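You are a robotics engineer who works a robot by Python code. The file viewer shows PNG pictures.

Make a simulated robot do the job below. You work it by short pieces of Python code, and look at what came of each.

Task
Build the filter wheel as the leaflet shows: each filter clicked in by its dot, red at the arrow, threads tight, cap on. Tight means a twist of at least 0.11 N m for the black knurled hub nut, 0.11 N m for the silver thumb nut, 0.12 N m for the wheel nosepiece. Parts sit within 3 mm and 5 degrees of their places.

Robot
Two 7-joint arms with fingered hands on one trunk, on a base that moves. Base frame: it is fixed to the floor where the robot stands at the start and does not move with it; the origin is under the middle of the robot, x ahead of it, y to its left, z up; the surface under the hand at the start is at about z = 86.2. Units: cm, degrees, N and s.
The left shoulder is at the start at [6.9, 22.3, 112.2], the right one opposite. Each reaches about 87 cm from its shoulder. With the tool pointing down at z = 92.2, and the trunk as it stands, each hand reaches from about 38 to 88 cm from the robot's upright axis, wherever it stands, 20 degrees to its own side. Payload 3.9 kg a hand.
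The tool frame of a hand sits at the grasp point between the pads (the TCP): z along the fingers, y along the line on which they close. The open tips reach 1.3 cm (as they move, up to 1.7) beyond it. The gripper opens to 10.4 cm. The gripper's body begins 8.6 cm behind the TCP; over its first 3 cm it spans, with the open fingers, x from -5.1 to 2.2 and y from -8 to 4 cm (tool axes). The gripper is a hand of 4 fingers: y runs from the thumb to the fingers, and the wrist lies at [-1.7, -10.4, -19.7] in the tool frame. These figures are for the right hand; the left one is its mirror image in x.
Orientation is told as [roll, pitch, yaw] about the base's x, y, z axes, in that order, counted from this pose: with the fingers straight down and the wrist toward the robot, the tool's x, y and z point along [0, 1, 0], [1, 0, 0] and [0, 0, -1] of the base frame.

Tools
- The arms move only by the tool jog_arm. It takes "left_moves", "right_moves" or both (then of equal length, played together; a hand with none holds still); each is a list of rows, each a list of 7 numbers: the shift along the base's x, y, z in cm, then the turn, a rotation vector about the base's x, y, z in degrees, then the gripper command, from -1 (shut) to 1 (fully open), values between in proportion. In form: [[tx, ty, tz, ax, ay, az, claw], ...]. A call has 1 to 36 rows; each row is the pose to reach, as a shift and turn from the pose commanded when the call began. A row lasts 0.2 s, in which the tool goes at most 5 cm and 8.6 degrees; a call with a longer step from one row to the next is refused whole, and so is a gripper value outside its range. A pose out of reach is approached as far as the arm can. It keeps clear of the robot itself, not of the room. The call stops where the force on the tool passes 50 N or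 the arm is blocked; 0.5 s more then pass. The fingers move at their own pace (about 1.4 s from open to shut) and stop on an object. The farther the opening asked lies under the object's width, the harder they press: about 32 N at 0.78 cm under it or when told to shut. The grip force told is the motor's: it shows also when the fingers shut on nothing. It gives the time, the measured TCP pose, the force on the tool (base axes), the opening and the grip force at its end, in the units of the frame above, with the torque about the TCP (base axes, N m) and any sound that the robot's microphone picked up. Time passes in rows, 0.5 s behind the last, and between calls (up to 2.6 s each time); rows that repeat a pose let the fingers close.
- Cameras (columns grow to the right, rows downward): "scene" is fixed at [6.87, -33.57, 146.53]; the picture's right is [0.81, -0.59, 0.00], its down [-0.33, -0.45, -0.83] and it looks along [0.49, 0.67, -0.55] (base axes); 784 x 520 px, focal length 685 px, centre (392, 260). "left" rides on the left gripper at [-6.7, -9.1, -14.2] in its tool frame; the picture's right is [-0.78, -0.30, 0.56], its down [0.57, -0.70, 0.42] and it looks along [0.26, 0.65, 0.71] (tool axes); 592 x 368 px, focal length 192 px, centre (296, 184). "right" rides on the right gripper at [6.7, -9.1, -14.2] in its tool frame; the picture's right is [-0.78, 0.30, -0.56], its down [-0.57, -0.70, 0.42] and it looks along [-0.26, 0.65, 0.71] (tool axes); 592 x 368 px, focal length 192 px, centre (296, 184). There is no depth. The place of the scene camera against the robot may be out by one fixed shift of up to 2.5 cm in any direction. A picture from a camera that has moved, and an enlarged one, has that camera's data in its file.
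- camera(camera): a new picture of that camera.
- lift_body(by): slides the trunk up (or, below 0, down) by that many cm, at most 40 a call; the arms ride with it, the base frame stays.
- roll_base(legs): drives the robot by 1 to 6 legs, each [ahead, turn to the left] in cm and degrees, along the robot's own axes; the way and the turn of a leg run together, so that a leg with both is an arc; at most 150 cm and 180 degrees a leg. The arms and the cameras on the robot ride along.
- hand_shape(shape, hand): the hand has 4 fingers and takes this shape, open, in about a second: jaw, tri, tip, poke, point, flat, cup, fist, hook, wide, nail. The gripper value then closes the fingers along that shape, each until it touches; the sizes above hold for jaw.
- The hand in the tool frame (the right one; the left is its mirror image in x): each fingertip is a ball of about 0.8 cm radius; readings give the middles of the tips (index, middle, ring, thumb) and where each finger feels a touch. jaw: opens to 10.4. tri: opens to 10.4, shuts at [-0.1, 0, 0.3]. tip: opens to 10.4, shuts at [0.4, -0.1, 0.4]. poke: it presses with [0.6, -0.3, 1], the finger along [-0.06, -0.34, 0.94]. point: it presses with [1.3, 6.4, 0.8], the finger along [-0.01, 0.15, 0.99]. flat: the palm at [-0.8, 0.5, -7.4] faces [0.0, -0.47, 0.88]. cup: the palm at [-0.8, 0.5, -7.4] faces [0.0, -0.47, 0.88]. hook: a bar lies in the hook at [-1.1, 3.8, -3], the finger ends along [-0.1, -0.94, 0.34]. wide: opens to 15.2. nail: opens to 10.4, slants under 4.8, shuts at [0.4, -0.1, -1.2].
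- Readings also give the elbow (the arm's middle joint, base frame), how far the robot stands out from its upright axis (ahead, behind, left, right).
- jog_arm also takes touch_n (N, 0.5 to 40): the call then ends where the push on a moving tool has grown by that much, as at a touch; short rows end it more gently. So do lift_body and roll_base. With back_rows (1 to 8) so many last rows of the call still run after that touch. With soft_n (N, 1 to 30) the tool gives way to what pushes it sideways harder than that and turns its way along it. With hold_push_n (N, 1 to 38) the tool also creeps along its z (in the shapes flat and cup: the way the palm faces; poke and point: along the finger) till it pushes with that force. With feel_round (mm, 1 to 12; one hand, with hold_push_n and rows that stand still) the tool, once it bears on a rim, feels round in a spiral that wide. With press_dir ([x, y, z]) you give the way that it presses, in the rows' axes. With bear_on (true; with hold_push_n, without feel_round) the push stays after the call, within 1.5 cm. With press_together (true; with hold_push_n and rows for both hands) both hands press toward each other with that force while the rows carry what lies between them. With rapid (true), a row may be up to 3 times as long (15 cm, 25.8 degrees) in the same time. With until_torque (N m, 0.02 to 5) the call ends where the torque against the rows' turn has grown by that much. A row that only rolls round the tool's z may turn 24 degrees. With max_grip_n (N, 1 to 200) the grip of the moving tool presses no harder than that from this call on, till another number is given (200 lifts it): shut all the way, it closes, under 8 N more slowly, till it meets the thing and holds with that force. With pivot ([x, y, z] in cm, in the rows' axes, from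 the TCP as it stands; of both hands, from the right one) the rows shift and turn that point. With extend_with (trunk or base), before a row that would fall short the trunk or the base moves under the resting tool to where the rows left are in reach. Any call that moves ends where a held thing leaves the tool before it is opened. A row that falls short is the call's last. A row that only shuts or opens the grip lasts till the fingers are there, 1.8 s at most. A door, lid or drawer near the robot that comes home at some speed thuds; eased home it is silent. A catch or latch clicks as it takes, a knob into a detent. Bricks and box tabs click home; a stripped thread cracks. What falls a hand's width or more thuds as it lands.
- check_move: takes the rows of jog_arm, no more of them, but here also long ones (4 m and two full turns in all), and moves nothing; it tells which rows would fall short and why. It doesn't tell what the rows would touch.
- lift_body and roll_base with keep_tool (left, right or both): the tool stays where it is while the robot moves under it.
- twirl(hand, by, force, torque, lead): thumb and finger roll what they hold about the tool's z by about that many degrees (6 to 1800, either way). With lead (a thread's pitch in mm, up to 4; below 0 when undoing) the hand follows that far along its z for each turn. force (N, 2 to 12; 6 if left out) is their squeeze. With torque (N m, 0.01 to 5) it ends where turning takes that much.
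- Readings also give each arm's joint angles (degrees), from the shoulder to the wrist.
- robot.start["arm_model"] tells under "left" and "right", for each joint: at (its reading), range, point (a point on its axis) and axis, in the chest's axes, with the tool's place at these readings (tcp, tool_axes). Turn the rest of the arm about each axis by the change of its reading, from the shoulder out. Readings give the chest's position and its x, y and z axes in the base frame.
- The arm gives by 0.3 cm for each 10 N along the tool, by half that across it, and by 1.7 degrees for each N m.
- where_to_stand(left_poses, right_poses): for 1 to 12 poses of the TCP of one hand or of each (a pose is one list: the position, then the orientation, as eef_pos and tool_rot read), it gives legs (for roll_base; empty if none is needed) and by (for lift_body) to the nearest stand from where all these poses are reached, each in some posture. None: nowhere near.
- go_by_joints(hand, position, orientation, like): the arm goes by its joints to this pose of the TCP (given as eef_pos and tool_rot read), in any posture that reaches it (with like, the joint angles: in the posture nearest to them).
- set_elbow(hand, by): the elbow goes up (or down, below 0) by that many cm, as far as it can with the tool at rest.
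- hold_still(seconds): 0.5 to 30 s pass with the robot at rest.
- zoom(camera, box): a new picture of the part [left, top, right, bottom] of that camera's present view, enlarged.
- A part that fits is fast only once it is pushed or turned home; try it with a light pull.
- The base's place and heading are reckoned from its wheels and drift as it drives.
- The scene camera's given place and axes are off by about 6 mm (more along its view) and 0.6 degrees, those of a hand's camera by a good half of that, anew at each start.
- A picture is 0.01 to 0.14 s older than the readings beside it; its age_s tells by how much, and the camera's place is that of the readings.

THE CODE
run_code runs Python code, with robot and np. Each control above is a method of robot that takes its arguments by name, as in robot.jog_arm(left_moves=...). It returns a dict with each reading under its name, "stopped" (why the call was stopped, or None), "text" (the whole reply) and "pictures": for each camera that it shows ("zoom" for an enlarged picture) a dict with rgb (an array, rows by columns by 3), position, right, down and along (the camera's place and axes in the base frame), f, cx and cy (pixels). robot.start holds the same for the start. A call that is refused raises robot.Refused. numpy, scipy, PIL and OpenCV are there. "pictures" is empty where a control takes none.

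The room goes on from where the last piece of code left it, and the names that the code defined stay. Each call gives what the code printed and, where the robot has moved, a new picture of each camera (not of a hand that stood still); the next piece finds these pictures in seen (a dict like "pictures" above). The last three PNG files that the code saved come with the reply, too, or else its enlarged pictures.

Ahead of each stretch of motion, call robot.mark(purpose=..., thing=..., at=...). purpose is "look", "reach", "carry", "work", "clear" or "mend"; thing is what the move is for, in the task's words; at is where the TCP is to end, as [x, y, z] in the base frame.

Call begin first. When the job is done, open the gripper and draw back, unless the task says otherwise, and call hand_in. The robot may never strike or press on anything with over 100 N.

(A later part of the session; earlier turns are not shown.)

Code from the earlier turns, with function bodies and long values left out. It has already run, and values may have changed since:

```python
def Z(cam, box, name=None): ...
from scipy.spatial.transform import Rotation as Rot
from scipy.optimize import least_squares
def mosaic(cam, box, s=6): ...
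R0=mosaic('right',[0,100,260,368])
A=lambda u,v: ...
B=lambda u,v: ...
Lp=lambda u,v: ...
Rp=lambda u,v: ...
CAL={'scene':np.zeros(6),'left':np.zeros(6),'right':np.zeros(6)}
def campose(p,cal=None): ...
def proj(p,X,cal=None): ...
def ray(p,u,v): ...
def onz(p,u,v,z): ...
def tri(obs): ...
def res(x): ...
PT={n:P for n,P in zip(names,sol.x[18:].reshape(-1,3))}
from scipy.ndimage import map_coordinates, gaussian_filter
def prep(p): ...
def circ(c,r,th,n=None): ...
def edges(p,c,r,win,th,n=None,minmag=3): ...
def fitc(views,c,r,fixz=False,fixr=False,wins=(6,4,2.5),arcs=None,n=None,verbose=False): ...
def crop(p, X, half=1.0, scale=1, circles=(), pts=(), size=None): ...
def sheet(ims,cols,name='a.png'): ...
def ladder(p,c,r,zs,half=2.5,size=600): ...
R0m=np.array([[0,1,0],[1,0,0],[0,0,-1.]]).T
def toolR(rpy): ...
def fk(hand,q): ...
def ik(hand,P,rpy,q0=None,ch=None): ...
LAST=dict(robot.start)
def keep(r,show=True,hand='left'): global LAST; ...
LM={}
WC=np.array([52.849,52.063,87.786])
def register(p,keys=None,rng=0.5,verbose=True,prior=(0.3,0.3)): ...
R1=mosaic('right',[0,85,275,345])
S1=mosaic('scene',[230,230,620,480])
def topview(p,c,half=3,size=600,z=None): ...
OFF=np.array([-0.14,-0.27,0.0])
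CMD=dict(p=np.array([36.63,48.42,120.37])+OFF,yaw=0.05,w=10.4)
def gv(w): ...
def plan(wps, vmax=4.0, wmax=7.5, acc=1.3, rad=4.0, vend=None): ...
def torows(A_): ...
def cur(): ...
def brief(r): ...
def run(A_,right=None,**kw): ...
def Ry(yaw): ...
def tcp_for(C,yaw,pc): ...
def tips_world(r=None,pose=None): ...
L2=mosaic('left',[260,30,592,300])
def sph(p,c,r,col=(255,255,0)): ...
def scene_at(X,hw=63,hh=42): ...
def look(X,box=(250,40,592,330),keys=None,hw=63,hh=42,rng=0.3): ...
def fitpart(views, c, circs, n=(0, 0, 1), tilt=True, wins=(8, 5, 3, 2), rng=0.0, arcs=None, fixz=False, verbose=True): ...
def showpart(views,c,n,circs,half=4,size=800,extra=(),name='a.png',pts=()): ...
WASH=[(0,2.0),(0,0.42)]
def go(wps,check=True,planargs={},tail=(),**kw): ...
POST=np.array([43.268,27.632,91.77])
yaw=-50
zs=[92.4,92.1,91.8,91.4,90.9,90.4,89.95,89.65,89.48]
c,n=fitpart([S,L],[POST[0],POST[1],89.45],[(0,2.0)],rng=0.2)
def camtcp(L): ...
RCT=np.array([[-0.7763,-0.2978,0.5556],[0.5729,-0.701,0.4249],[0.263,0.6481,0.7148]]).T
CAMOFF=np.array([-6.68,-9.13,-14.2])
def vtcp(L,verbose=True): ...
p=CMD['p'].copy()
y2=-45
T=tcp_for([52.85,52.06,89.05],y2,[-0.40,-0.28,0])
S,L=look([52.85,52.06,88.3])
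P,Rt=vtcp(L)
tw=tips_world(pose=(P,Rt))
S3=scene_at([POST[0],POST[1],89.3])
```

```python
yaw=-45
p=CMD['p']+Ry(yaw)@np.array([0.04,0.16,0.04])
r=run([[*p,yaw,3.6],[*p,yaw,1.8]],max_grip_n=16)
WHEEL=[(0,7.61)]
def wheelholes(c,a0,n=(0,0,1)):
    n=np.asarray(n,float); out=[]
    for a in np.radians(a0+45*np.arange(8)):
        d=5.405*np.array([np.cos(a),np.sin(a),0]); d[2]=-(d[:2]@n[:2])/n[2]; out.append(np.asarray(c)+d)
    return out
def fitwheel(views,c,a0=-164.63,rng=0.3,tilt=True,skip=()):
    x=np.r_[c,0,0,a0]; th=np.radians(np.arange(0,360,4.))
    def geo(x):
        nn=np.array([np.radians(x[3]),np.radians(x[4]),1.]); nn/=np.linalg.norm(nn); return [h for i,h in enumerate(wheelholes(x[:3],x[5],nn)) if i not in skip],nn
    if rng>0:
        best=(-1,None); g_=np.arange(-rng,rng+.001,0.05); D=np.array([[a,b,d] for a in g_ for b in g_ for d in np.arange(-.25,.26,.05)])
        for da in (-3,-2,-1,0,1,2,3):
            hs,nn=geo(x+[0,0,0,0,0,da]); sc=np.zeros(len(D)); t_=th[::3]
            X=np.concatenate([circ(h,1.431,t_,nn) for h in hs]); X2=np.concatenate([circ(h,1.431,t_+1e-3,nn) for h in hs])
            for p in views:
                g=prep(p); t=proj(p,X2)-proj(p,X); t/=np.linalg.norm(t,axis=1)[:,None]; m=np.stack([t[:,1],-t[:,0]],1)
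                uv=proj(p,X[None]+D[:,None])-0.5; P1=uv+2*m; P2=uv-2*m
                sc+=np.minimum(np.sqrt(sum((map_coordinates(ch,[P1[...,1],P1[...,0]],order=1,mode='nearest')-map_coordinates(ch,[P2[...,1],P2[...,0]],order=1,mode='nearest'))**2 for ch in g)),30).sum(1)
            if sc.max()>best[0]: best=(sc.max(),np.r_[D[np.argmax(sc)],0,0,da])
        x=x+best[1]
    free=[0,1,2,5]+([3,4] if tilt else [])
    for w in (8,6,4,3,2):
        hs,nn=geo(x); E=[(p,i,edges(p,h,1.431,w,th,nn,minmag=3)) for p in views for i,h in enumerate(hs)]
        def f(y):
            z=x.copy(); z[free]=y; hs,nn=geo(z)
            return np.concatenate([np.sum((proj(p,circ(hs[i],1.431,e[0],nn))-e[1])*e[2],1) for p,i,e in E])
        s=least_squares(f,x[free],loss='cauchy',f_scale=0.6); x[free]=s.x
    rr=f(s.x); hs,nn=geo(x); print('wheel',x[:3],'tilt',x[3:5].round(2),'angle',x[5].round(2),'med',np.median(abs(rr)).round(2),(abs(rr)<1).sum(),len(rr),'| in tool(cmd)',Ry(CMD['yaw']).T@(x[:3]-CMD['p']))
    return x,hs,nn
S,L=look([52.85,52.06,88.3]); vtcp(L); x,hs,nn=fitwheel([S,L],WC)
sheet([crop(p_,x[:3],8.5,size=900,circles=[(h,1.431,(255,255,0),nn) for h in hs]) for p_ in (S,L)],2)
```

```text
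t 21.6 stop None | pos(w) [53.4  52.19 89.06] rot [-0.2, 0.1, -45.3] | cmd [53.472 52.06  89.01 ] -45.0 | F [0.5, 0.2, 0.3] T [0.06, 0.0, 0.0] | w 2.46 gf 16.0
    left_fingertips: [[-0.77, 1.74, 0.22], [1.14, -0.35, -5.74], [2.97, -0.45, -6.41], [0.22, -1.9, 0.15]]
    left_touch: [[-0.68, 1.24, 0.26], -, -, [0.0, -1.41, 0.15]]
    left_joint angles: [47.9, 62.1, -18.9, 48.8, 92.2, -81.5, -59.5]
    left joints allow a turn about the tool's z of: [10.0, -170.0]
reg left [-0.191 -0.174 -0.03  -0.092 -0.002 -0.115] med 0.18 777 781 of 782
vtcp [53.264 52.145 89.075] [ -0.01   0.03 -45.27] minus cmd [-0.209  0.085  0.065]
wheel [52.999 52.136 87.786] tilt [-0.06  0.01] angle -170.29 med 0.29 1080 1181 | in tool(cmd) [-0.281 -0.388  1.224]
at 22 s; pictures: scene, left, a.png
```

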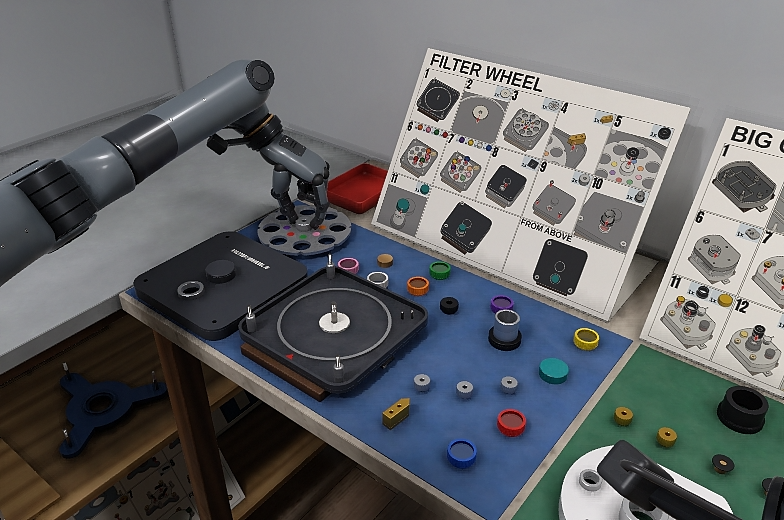

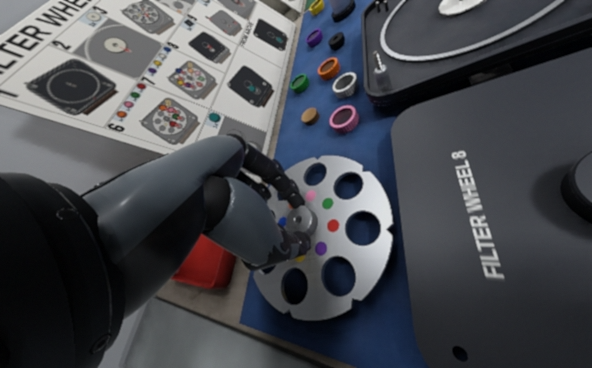

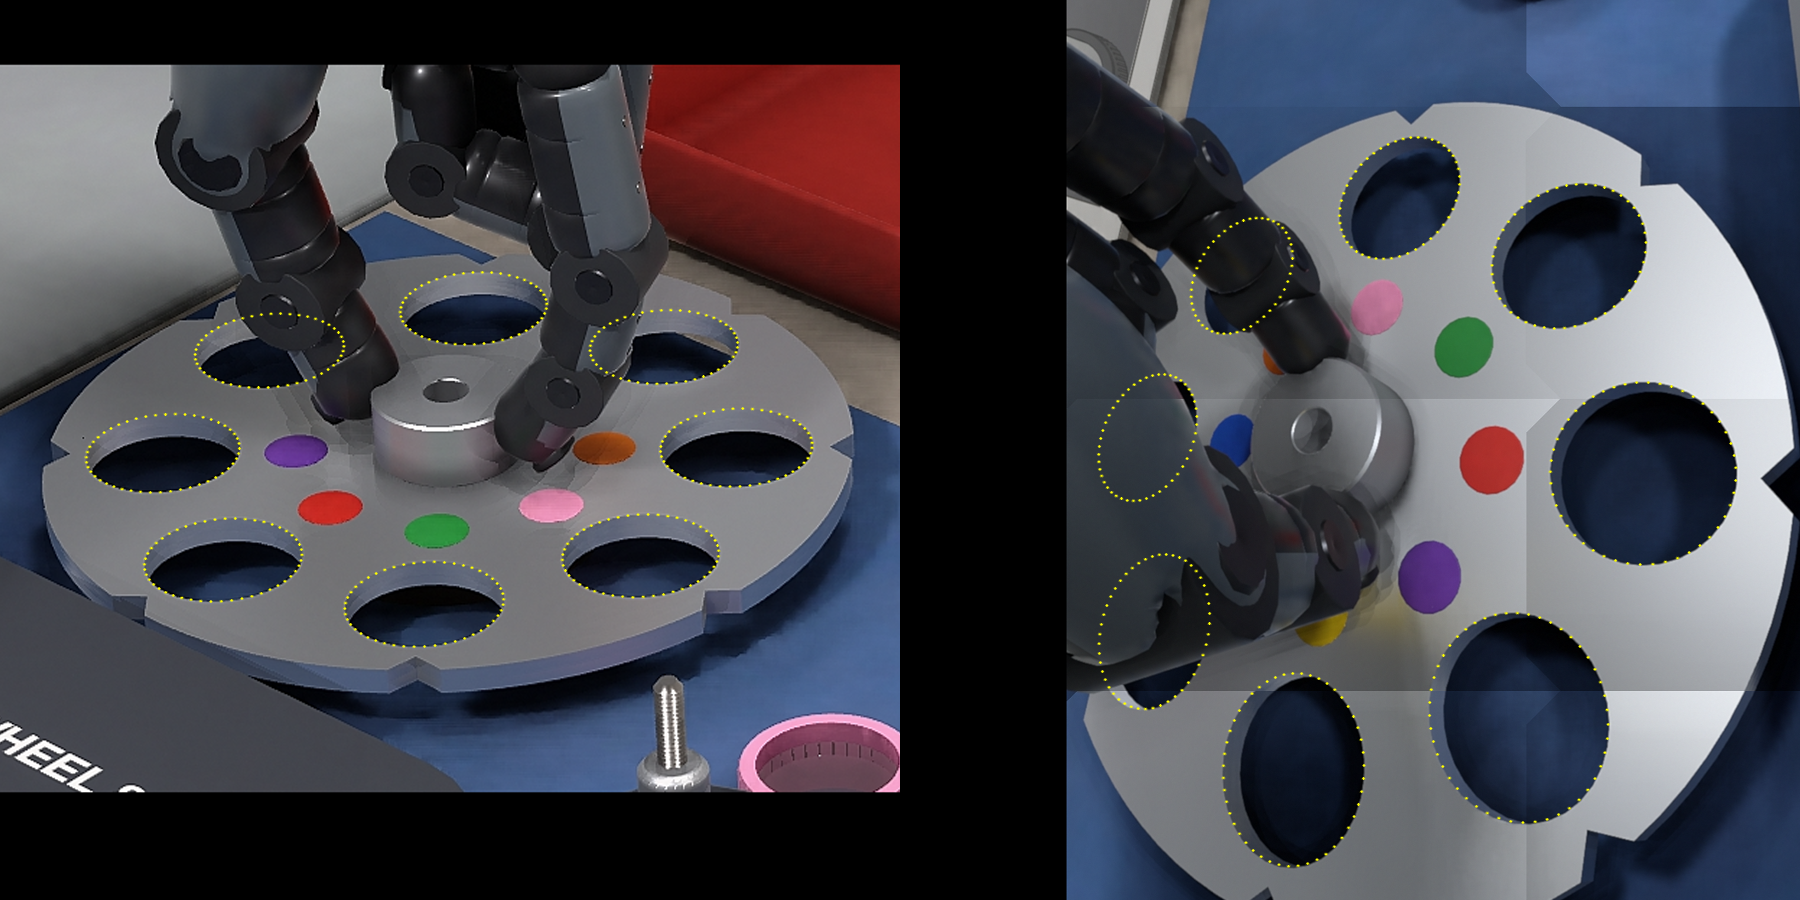

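```python
pc=np.array([-0.281,-0.388,1.224]); y2=-45+5.66
T=tcp_for([POST[0],POST[1],92.7],y2,pc); p=CMD['p'].copy()
robot.mark(purpose='carry',thing='wheel',at=[float(T[0]),float(T[1]),90.4])
r=go([[p[0],p[1],96.3,yaw,1.8],[T[0],T[1],96.3,y2,1.8],[*T,y2,1.8]],planargs=dict(vend=0.6,acc=0.8,vmax=3.2,rad=3.5)); yaw=y2
LM['coverholes']=LM['coverholes']
S,L=look([POST[0],POST[1],92.2],hw=80,hh=55,keys=[k for k in LM if k!='ring']); vtcp(L); x,hs,nn=fitwheel([S,L],[POST[0],POST[1],92.7])
print('err',x[:3]-POST)
sheet([crop(p_,x[:3],9,size=900,circles=[(h,1.431,(255,255,0),nn) for h in hs]+[(POST,.39,(0,255,255)),(x[:3]+1.28*nn,0.413,(255,0,255),nn)]) for p_ in (S,L)],2)
```

```text
t 25.0 stop None | pos(w) [43.8  27.51 94.02] rot [-0.4, -0.3, -39.6] | cmd [43.746 27.603 93.924] -39.34 | F [-0.5, -0.2, -2.1] T [0.02, 0.0, 0.02] | w 2.48 gf 16.2
    left_fingertips: [[-0.77, 1.74, 0.22], [1.05, -0.21, -5.71], [2.97, -0.45, -6.41], [-0.06, -1.96, 0.4]]
    left_touch: [[-0.8, 1.35, 0.22], -, -, [-0.11, -1.42, 0.35]]
    left_joint angles: [19.5, 79.9, -13.0, 121.3, 86.0, -62.3, -0.3]
    left joints allow a turn about the tool's z of: [180.0, -150.0]
reg left [-0.282 -0.189 -0.055 -0.081 -0.037 -0.145] med 0.21 730 751 of 1045
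vtcp [43.644 27.512 94.022] [ -0.26  -0.29 -39.6 ] minus cmd [-0.102 -0.091  0.098]
wheel [43.313 27.42  92.736] tilt [0.35 1.05] angle -161.9 med 0.3 1161 1207 | in tool(cmd) [-0.417 -0.219  1.188]
err [ 0.045 -0.212  0.966]
at 25 s; pictures: scene, left, a.png
```

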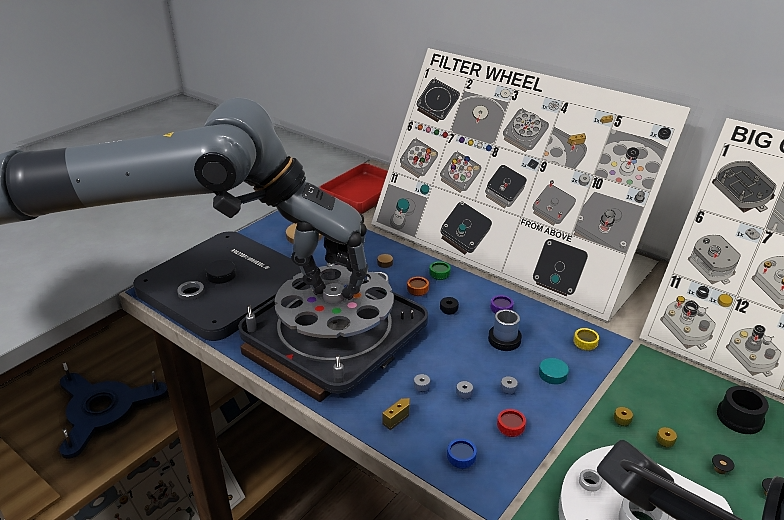

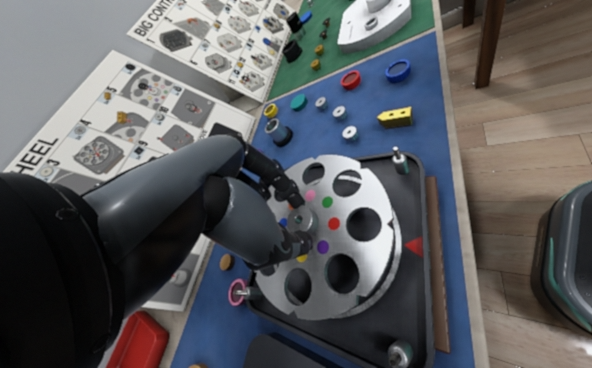

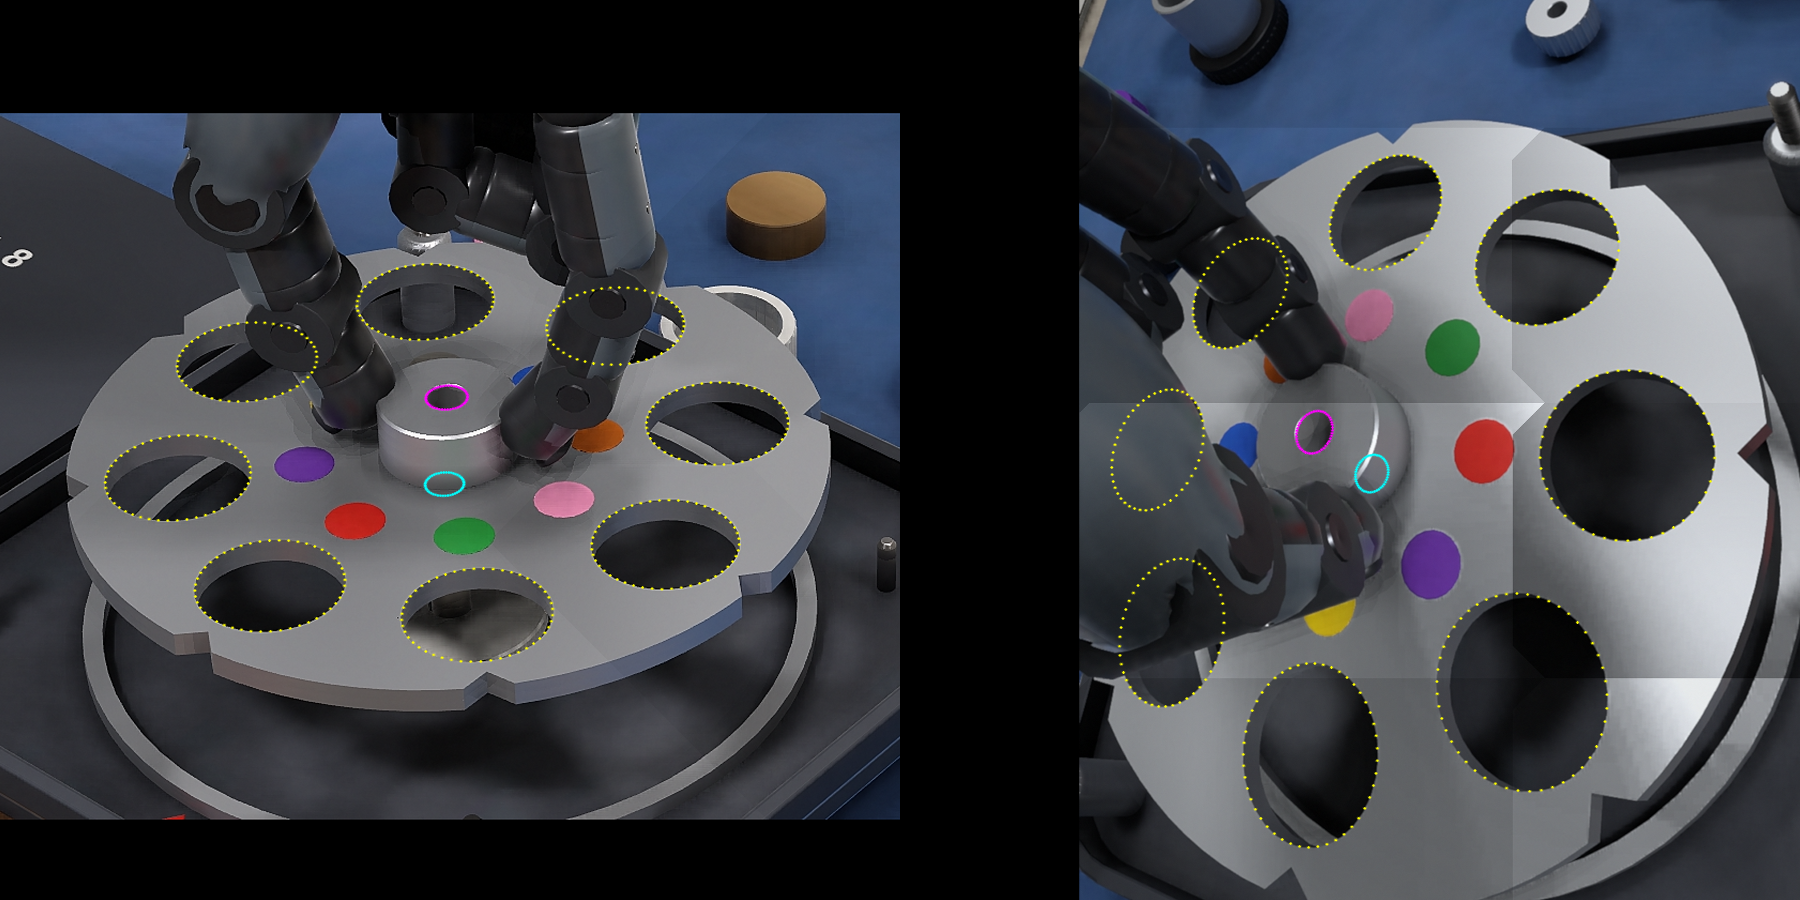

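```python
pc=np.array([-0.417,-0.219,1.188]); y2=yaw-2.73
T=tcp_for([POST[0]+0.005,POST[1]+0.015,92.736],y2,pc)
zs=[93.85,93.72,93.5,93.25,92.9,92.45,91.95,91.45,91.0,90.7,90.5,90.38,90.28,90.18]
r=run([[T[0],T[1],z,y2,1.8] for z in zs],touch_n=3.5); yaw=y2
S,L=look([POST[0],POST[1],89.2],hw=80,hh=55,keys=[k for k in LM if k!='ring']); P,Rt=vtcp(L); x,hs,nn=fitwheel([S,L],[POST[0],POST[1],LAST['left_eef_pos'][2]-1.25])
sheet([crop(p_,x[:3],9,size=900,circles=[(h,1.431,(255,255,0),nn) for h in hs]+[(POST,.39,(0,255,255))]) for p_ in (S,L)],2)
```

```text
!! CMD uncertain
t 28.5 stop stopped in row 14 (left hand): the force on the tool changed by as much as was asked; the commanded pose now lies on the row's line, as far along as the tool got | pos(w) [43.61 27.77 90.48] rot [0.0, -0.2, -42.2] | cmd [43.715 27.81  90.18 ] -42.07 | F [0.7, 0.2, 0.5] T [-0.01, 0.02, 0.01] | w 2.34 gf 15.9
    left_fingertips: [[-0.87, 1.82, 0.39], [1.05, -0.21, -5.71], [2.97, -0.45, -6.41], [0.1, -1.86, 0.12]]
    left_touch: [[-0.74, 1.4, 0.44], -, -, [-0.09, -1.3, 0.29]]
    left_joint angles: [17.8, 79.2, -15.9, 120.3, 85.4, -58.8, -4.8]
    left joints allow a turn about the tool's z of: [180.0, -150.0]
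    stopped in row 14 (left hand): the force on the tool changed by as much as was asked; the commanded pose now lies on the row's line, as far along as the tool got
reg left [-0.305 -0.299 -0.098 -0.005  0.026 -0.093] med 0.18 575 583 of 605
vtcp [43.534 27.727 90.451] [  0.04  -0.34 -42.21] minus cmd [-0.181 -0.082  0.271]
wheel [43.282 27.647 89.182] tilt [ 0.04 -0.05] angle -166.7 med 0.28 1177 1221 | in tool(cmd) [-0.411 -0.213  0.998]
at 29 s; pictures: scene, left, a.png
```

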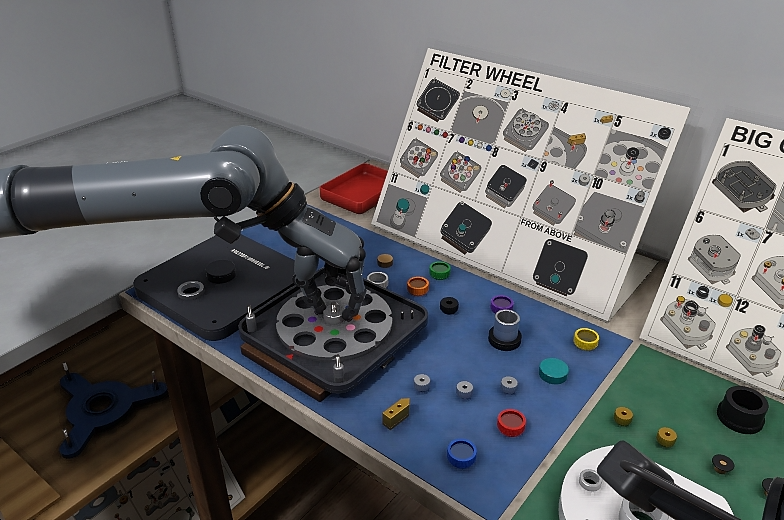

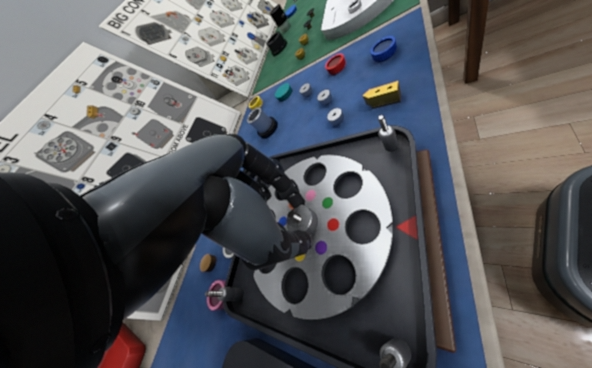

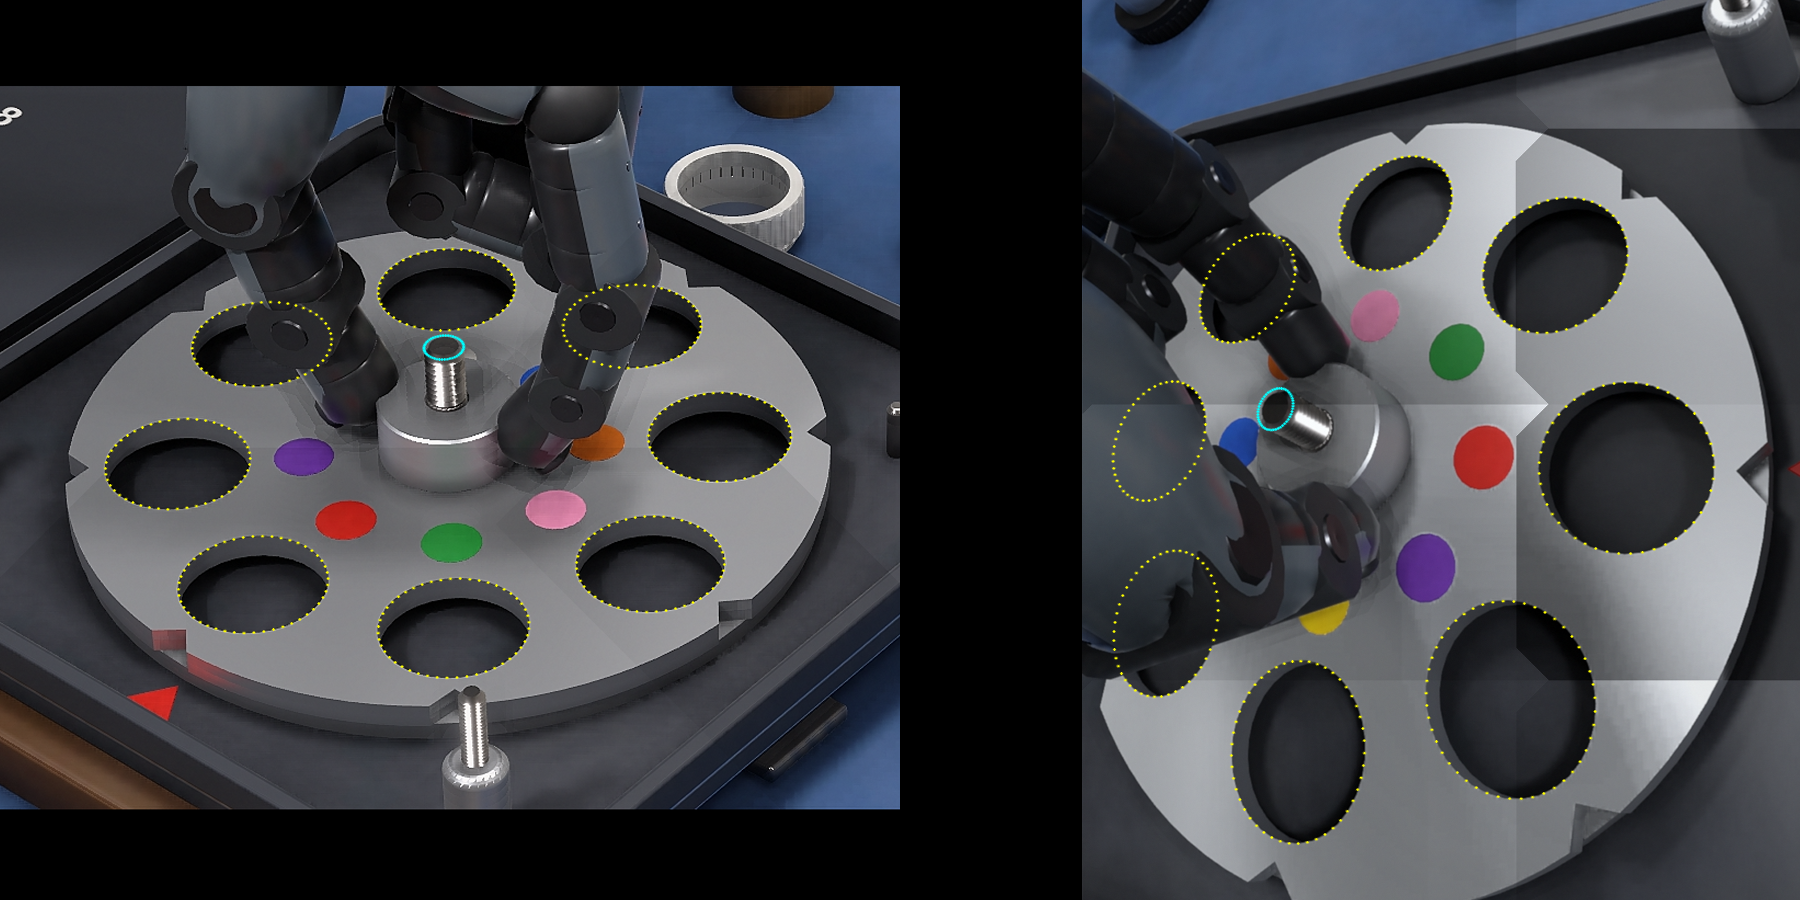

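```python
CMD['p'][2]=90.36
robot.mark(purpose='work',thing='wheel',at=[43.7,27.8,90.4])
y2=yaw+1.0; pcw=Ry(yaw).T@(np.array([43.282,27.647,90.36])-CMD['p']); T=tcp_for([43.282,27.647,90.36],y2,pcw)
r=run([[*T,y2,1.8],[*T,y2,1.8]],max_grip_n=5); yaw=y2
S=scene_at([POST[0],POST[1],89.2],80,55); x,hs,nn=fitwheel([S],[43.28,27.645,89.18],rng=0,a0=-165,tilt=False)
```

```text
t 29.4 stop None | pos(w) [43.69 27.82 90.51] rot [0.1, -0.2, -40.9] | cmd [43.712 27.817 90.36 ] -41.07 | F [-0.1, 0.1, 0.4] T [-0.05, 0.0, -0.02] | w 2.55 gf 5.7
    left_fingertips: [[-0.83, 1.83, 0.39], [1.05, -0.21, -5.71], [2.97, -0.45, -6.41], [-0.09, -1.94, 0.1]]
    left_touch: [[-0.84, 1.3, 0.38], -, -, [-0.2, -1.42, 0.31]]
    left_joint angles: [17.5, 79.4, -15.9, 120.7, 84.3, -58.4, -3.1]
    left joints allow a turn about the tool's z of: [180.0, -150.0]
wheel [43.243 27.597 89.233] tilt [0. 0.] angle -161.73 med 0.21 655 664 | in tool(cmd) [-0.475 -0.209  1.127]
at 29 s; pictures: scene, 456_zoom.png, 457_zoom.png, 458_zoom.png
```

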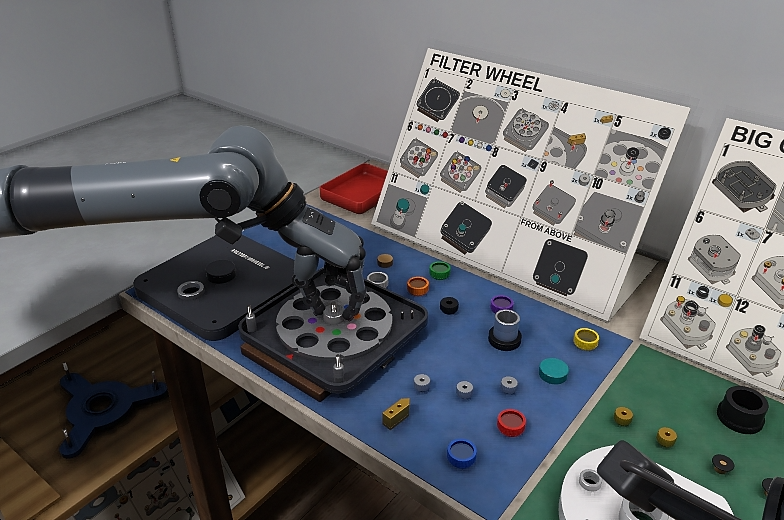

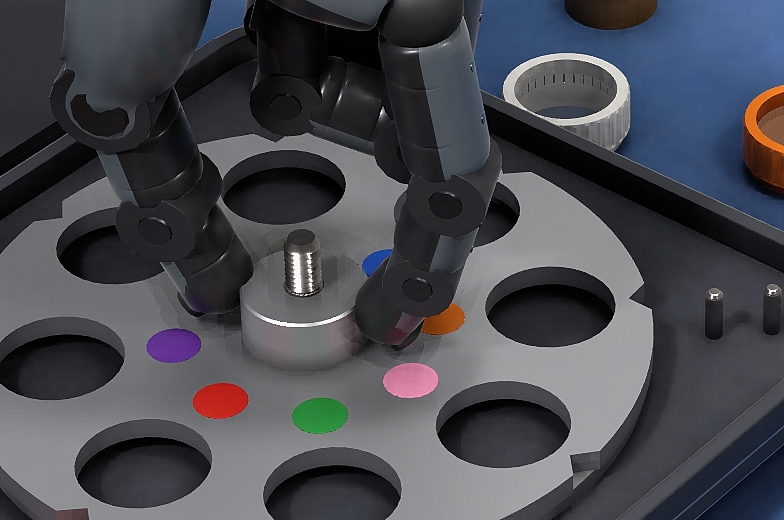

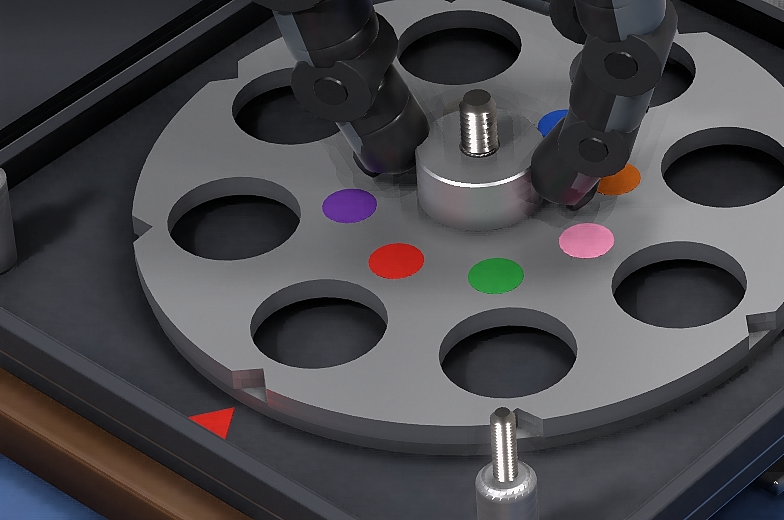

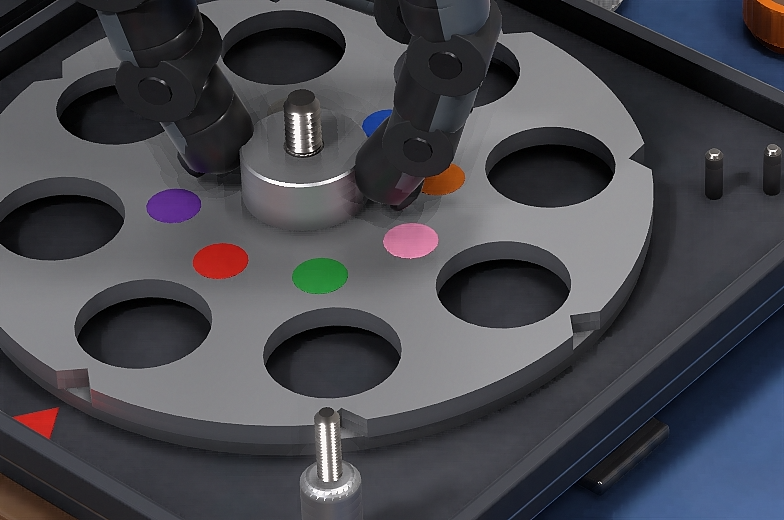

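```python
def turn_about(C,dyaw,w=None,**kw):
    global yaw
    y2=CMD['yaw']+dyaw; C=np.array([C[0],C[1],CMD['p'][2]]); pcw=Ry(CMD['yaw']).T@(C-CMD['p']); w=CMD['w'] if w is None else w
    ym=CMD['yaw']+dyaw*0.55
    r=run([[*tcp_for(C,ym,pcw),ym,w],[*tcp_for(C,y2,pcw),y2,w]],**kw); yaw=y2; return r
r=turn_about([43.28,27.645],-3.2)
S=scene_at([POST[0],POST[1],89.2],80,55); x,hs,nn=fitwheel([S],[43.28,27.645,89.18],rng=0,a0=-164.5,tilt=False)
sheet([crop(S,x[:3],9,size=700,circles=[(h,1.431,(255,255,0),nn) for h in hs])],1)
```

```text
t 30.3 stop None | pos(w) [43.71 27.72 90.59] rot [0.1, -0.2, -44.3] | cmd [43.721 27.793 90.36 ] -44.27 | F [0.4, 0.7, 2.3] T [-0.03, -0.04, 0.04] | w 2.36 gf 4.7
    left_fingertips: [[-0.83, 1.83, 0.39], [1.1, -0.21, -5.62], [3.02, -0.51, -6.28], [-0.16, -2.04, 0.34]]
    left_touch: [[-0.79, 1.35, 0.39], -, -, [-0.27, -1.37, 0.26]]
    left_joint angles: [18.7, 78.6, -16.1, 119.3, 86.9, -59.8, -7.7]
    left joints allow a turn about the tool's z of: [170.0, -160.0]
wheel [43.213 27.554 89.235] tilt [0. 0.] angle -163.94 med 0.3 517 596 | in tool(cmd) [-0.526 -0.196  1.125]
at 30 s; pictures: scene, left, a.png
```

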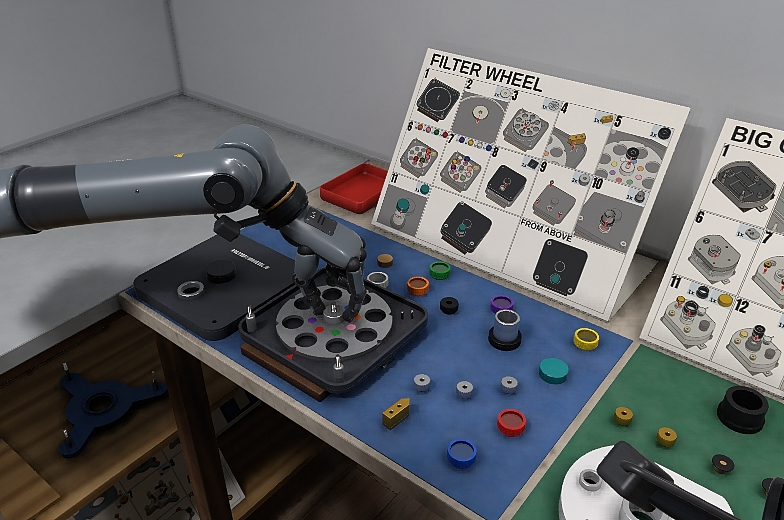

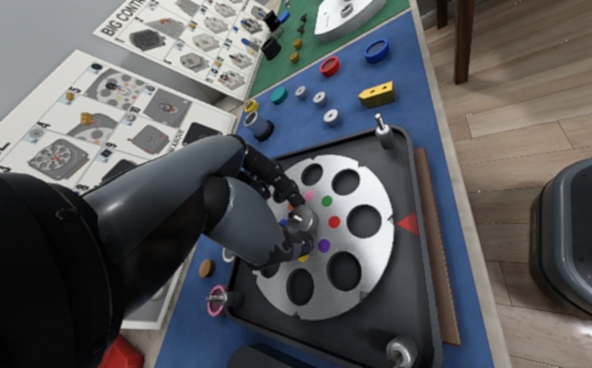

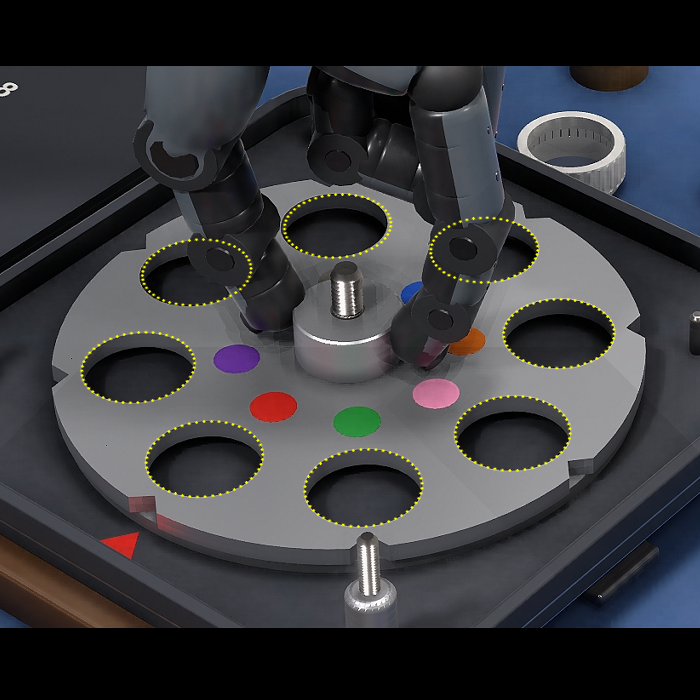

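```python
C=np.array([43.28,27.645,CMD['p'][2]]); pcw=Ry(CMD['yaw']).T@(C-CMD['p']); y2=CMD['yaw']-0.9; T=tcp_for(C,y2,pcw)
r=run([[*T,y2,1.8],[*T,y2,1.8],[*T,y2,3.9]]); yaw=y2
S,L=look([POST[0],POST[1],89.2],hw=80,hh=55,keys=[k for k in LM if k!='ring']); P,Rt=vtcp(L); x,hs,nn=fitwheel([S,L],[43.28,27.645,89.18],rng=0,a0=-164.5)
u=np.array([np.cos(np.radians(-29.63)),np.sin(np.radians(-29.63)),0]); v=np.array([-u[1],u[0],0]); H0=np.array([POST[0],POST[1],89.18])
S4=scene_at(H0+8*u)
sheet([crop(S4,H0+8*u,2.5,size=700,pts=[H0+7.28*u,H0+8.07*u+0.65*v,H0+8.07*u-0.65*v,PT['pin1'],PT['pin2']])],1)
```

```text
t 32.4 stop None | pos(w) [43.64 27.92 90.49] rot [0.0, -0.2, -45.1] | cmd [43.723 27.786 90.36 ] -45.17 | F [-0.9, -0.2, 0.2] T [-0.01, -0.01, 0.04] | w 3.96 gf 0.0
    left_mean force: [0.01, -0.6, 0.64]
    left_fingertips: [[-0.93, 2.61, 0.37], [1.1, -0.38, -4.6], [2.98, -0.74, -5.34], [-0.04, -2.82, 0.27]]
    left_joint angles: [18.6, 78.6, -15.8, 118.9, 87.9, -60.0, -9.3]
    left joints allow a turn about the tool's z of: [170.0, -160.0]
reg left [-0.144 -0.331 -0.003 -0.089 -0.081 -0.113] med 0.17 497 505 of 505
vtcp [43.545 27.854 90.369] [  0.01  -0.26 -45.2 ] minus cmd [-0.178  0.068  0.009]
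wheel [43.244 27.64  89.181] tilt [ 0.01 -0.03] angle -165.61 med 0.25 1124 1165 | in tool(cmd) [-0.442 -0.234  1.179]
at 32 s; pictures: scene, left, a.png
```

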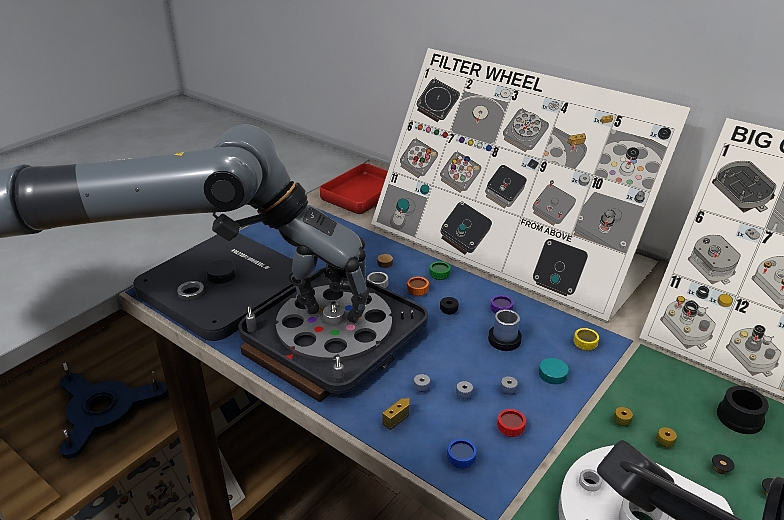

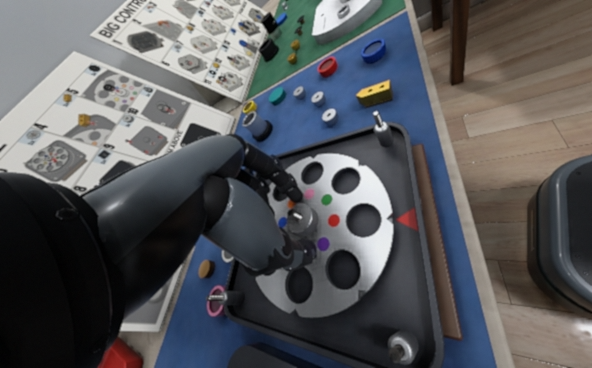

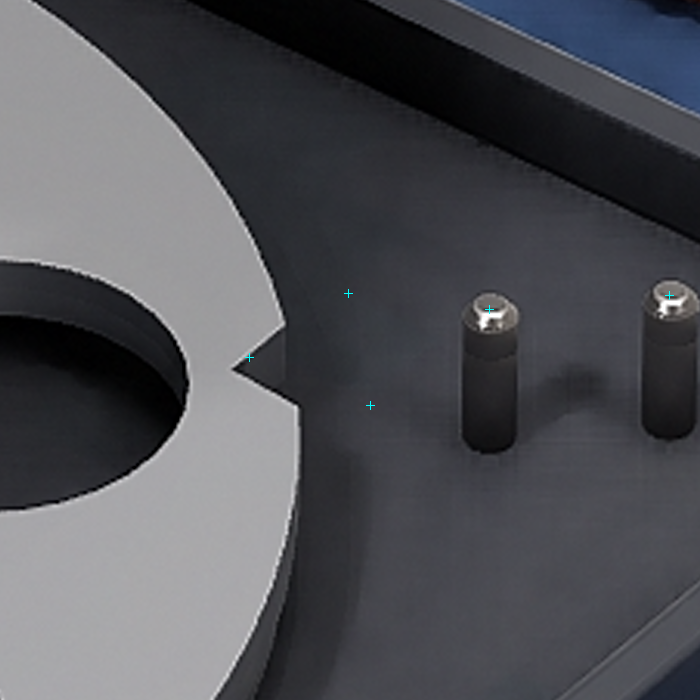

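```python
def croppix(p,X,half,size,px,py):
    pos,Rm=campose(p); uv=proj(p,X); d=(np.asarray(X)-pos)@Rm[:,2]; h=half*p['f']/d; k=size/(2*h)
    return uv-h+(np.array([px,py])+0.5)/k
for px,py in ((233,369),(285,324),(299,406)):
    q=onz(S4,*croppix(S4,H0+8*u,2.5,700,px,py),89.18)-H0; print('notch',q@u,q@v)
for n in('pin1','pin2'):
    x_,q=fitc([S1,R0,R1,L2,S4],PT[n],.11,wins=(3,2)); e=x_[:3]-H0; print(n,x_,q,e@u,e@v)
for yp in (-80.8,99.2):
    for n,P,y in (('det',[41,10.7,88],yp),('pin',[51.4,23,90.2],yp+141.2)):
        q,e,mg,el=ik('left',np.array(P),[0,0,y],np.array(LAST['left_joint angles'])); print(n,y,q.round(0),round(e,2),round(mg),el.round(0))
```

```text
notch 7.147916481441796 -0.12536163240955986
notch 7.577082688760149 0.34573945693358177
notch 7.56502522700956 -0.5994004809572079
pin1 [51.088 23.168 89.464  0.12 ] (0.33, 440, 564) 9.004029208703297 -0.013949464555717567
pin2 [52.223 22.526 89.47   0.124] (0.32, 442, 581) 10.308634494962218 -0.011158320865522164
det -80.8 [ 44.  64. -42. 118.  93. -64. -27.] 0.0 26 [ 15.  45. 105.]
pin 60.39999999999999 [ 92.  63. -99. 108.  66. -88. 128.] 0.0 27 [ 22.  39. 120.]
det 99.2 [  84.   42.  -83.  103.   89. -115.  172.] 5.95 0 [ 26.  32. 115.]
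pin 240.39999999999998 [ 75.  53. -65.  62. 124. -95. -94.] 0.0 20 [ 24.  38. 113.]
at 32 s; pictures: none, as the robot has not moved
```

```python
WOFF=np.array([-0.19,0.23,0.06]); PC=np.array([-0.42,-0.05,0.33])
def aim(C,yaw,pc=None): return np.asarray(C,float)-WOFF-Ry(yaw)@(PC if pc is None else np.asarray(pc,float))
y2=-65.5; T=aim([40.91,10.73,87.65],y2,[-0.38,-0.05,0.33]); print(T); p=CMD['p'].copy()
robot.mark(purpose='reach',thing='detent',at=[float(a) for a in T])
r=go([[p[0],p[1],96,yaw,3.9],[T[0],T[1],96,y2,3.0],[*T,y2,2.8]],planargs=dict(vend=0.7,rad=3.5)); yaw=y2
KEYS=lambda:[k for k in LM if k!='ring']
S,L=look([40.91,10.73,87.8],keys=KEYS()); P,Rt=vtcp(L)
HE=np.array([0.14,-0.14,0])
tw=tips_world(pose=(P+Rt@HE,Rt)); print(tw, (tw[0]+tw[3])/2, np.degrees(np.arctan2(*(tw[0]-tw[3])[1::-1])))
sheet([crop(p_,[40.91,10.73,87.8],4,size=700,circles=[sph(p_,tw[0],.8),sph(p_,tw[3],.8)]) for p_ in (S,L)],2)
```

```text
[41.467 10.612 87.92 ]
t 35.1 stop None | pos(w) [41.46 10.54 88.03] rot [-0.1, 0.0, -65.2] | cmd [41.467 10.612 87.92 ] -65.5 | F [0.8, -0.2, 0.8] T [0.04, 0.0, -0.04] | w 2.87 gf 0.2
    left_fingertips: [[-0.93, 2.11, 0.42], [1.1, -0.38, -4.6], [2.98, -0.74, -5.34], [0.1, -2.29, 0.24]]
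    left_joint angles: [36.2, 60.2, -36.0, 122.6, 77.3, -65.5, -7.9]
    left joints allow a turn about the tool's z of: [180.0, -150.0]
reg left [-0.271 -0.147  0.033 -0.012  0.028 -0.066] med 0.1 168 171 of 253
vtcp [41.251 10.592 88.102] [ -0.03  -0.08 -65.34] minus cmd [-0.216 -0.02   0.182]
[[41.355  8.472 87.685]
 [42.16  11.589 92.7  ]
 [43.718 12.701 93.439]
 [40.455 12.9   87.858]] [40.905 10.686 87.772] -78.51730918447551
at 35 s; pictures: scene, left, a.png
```

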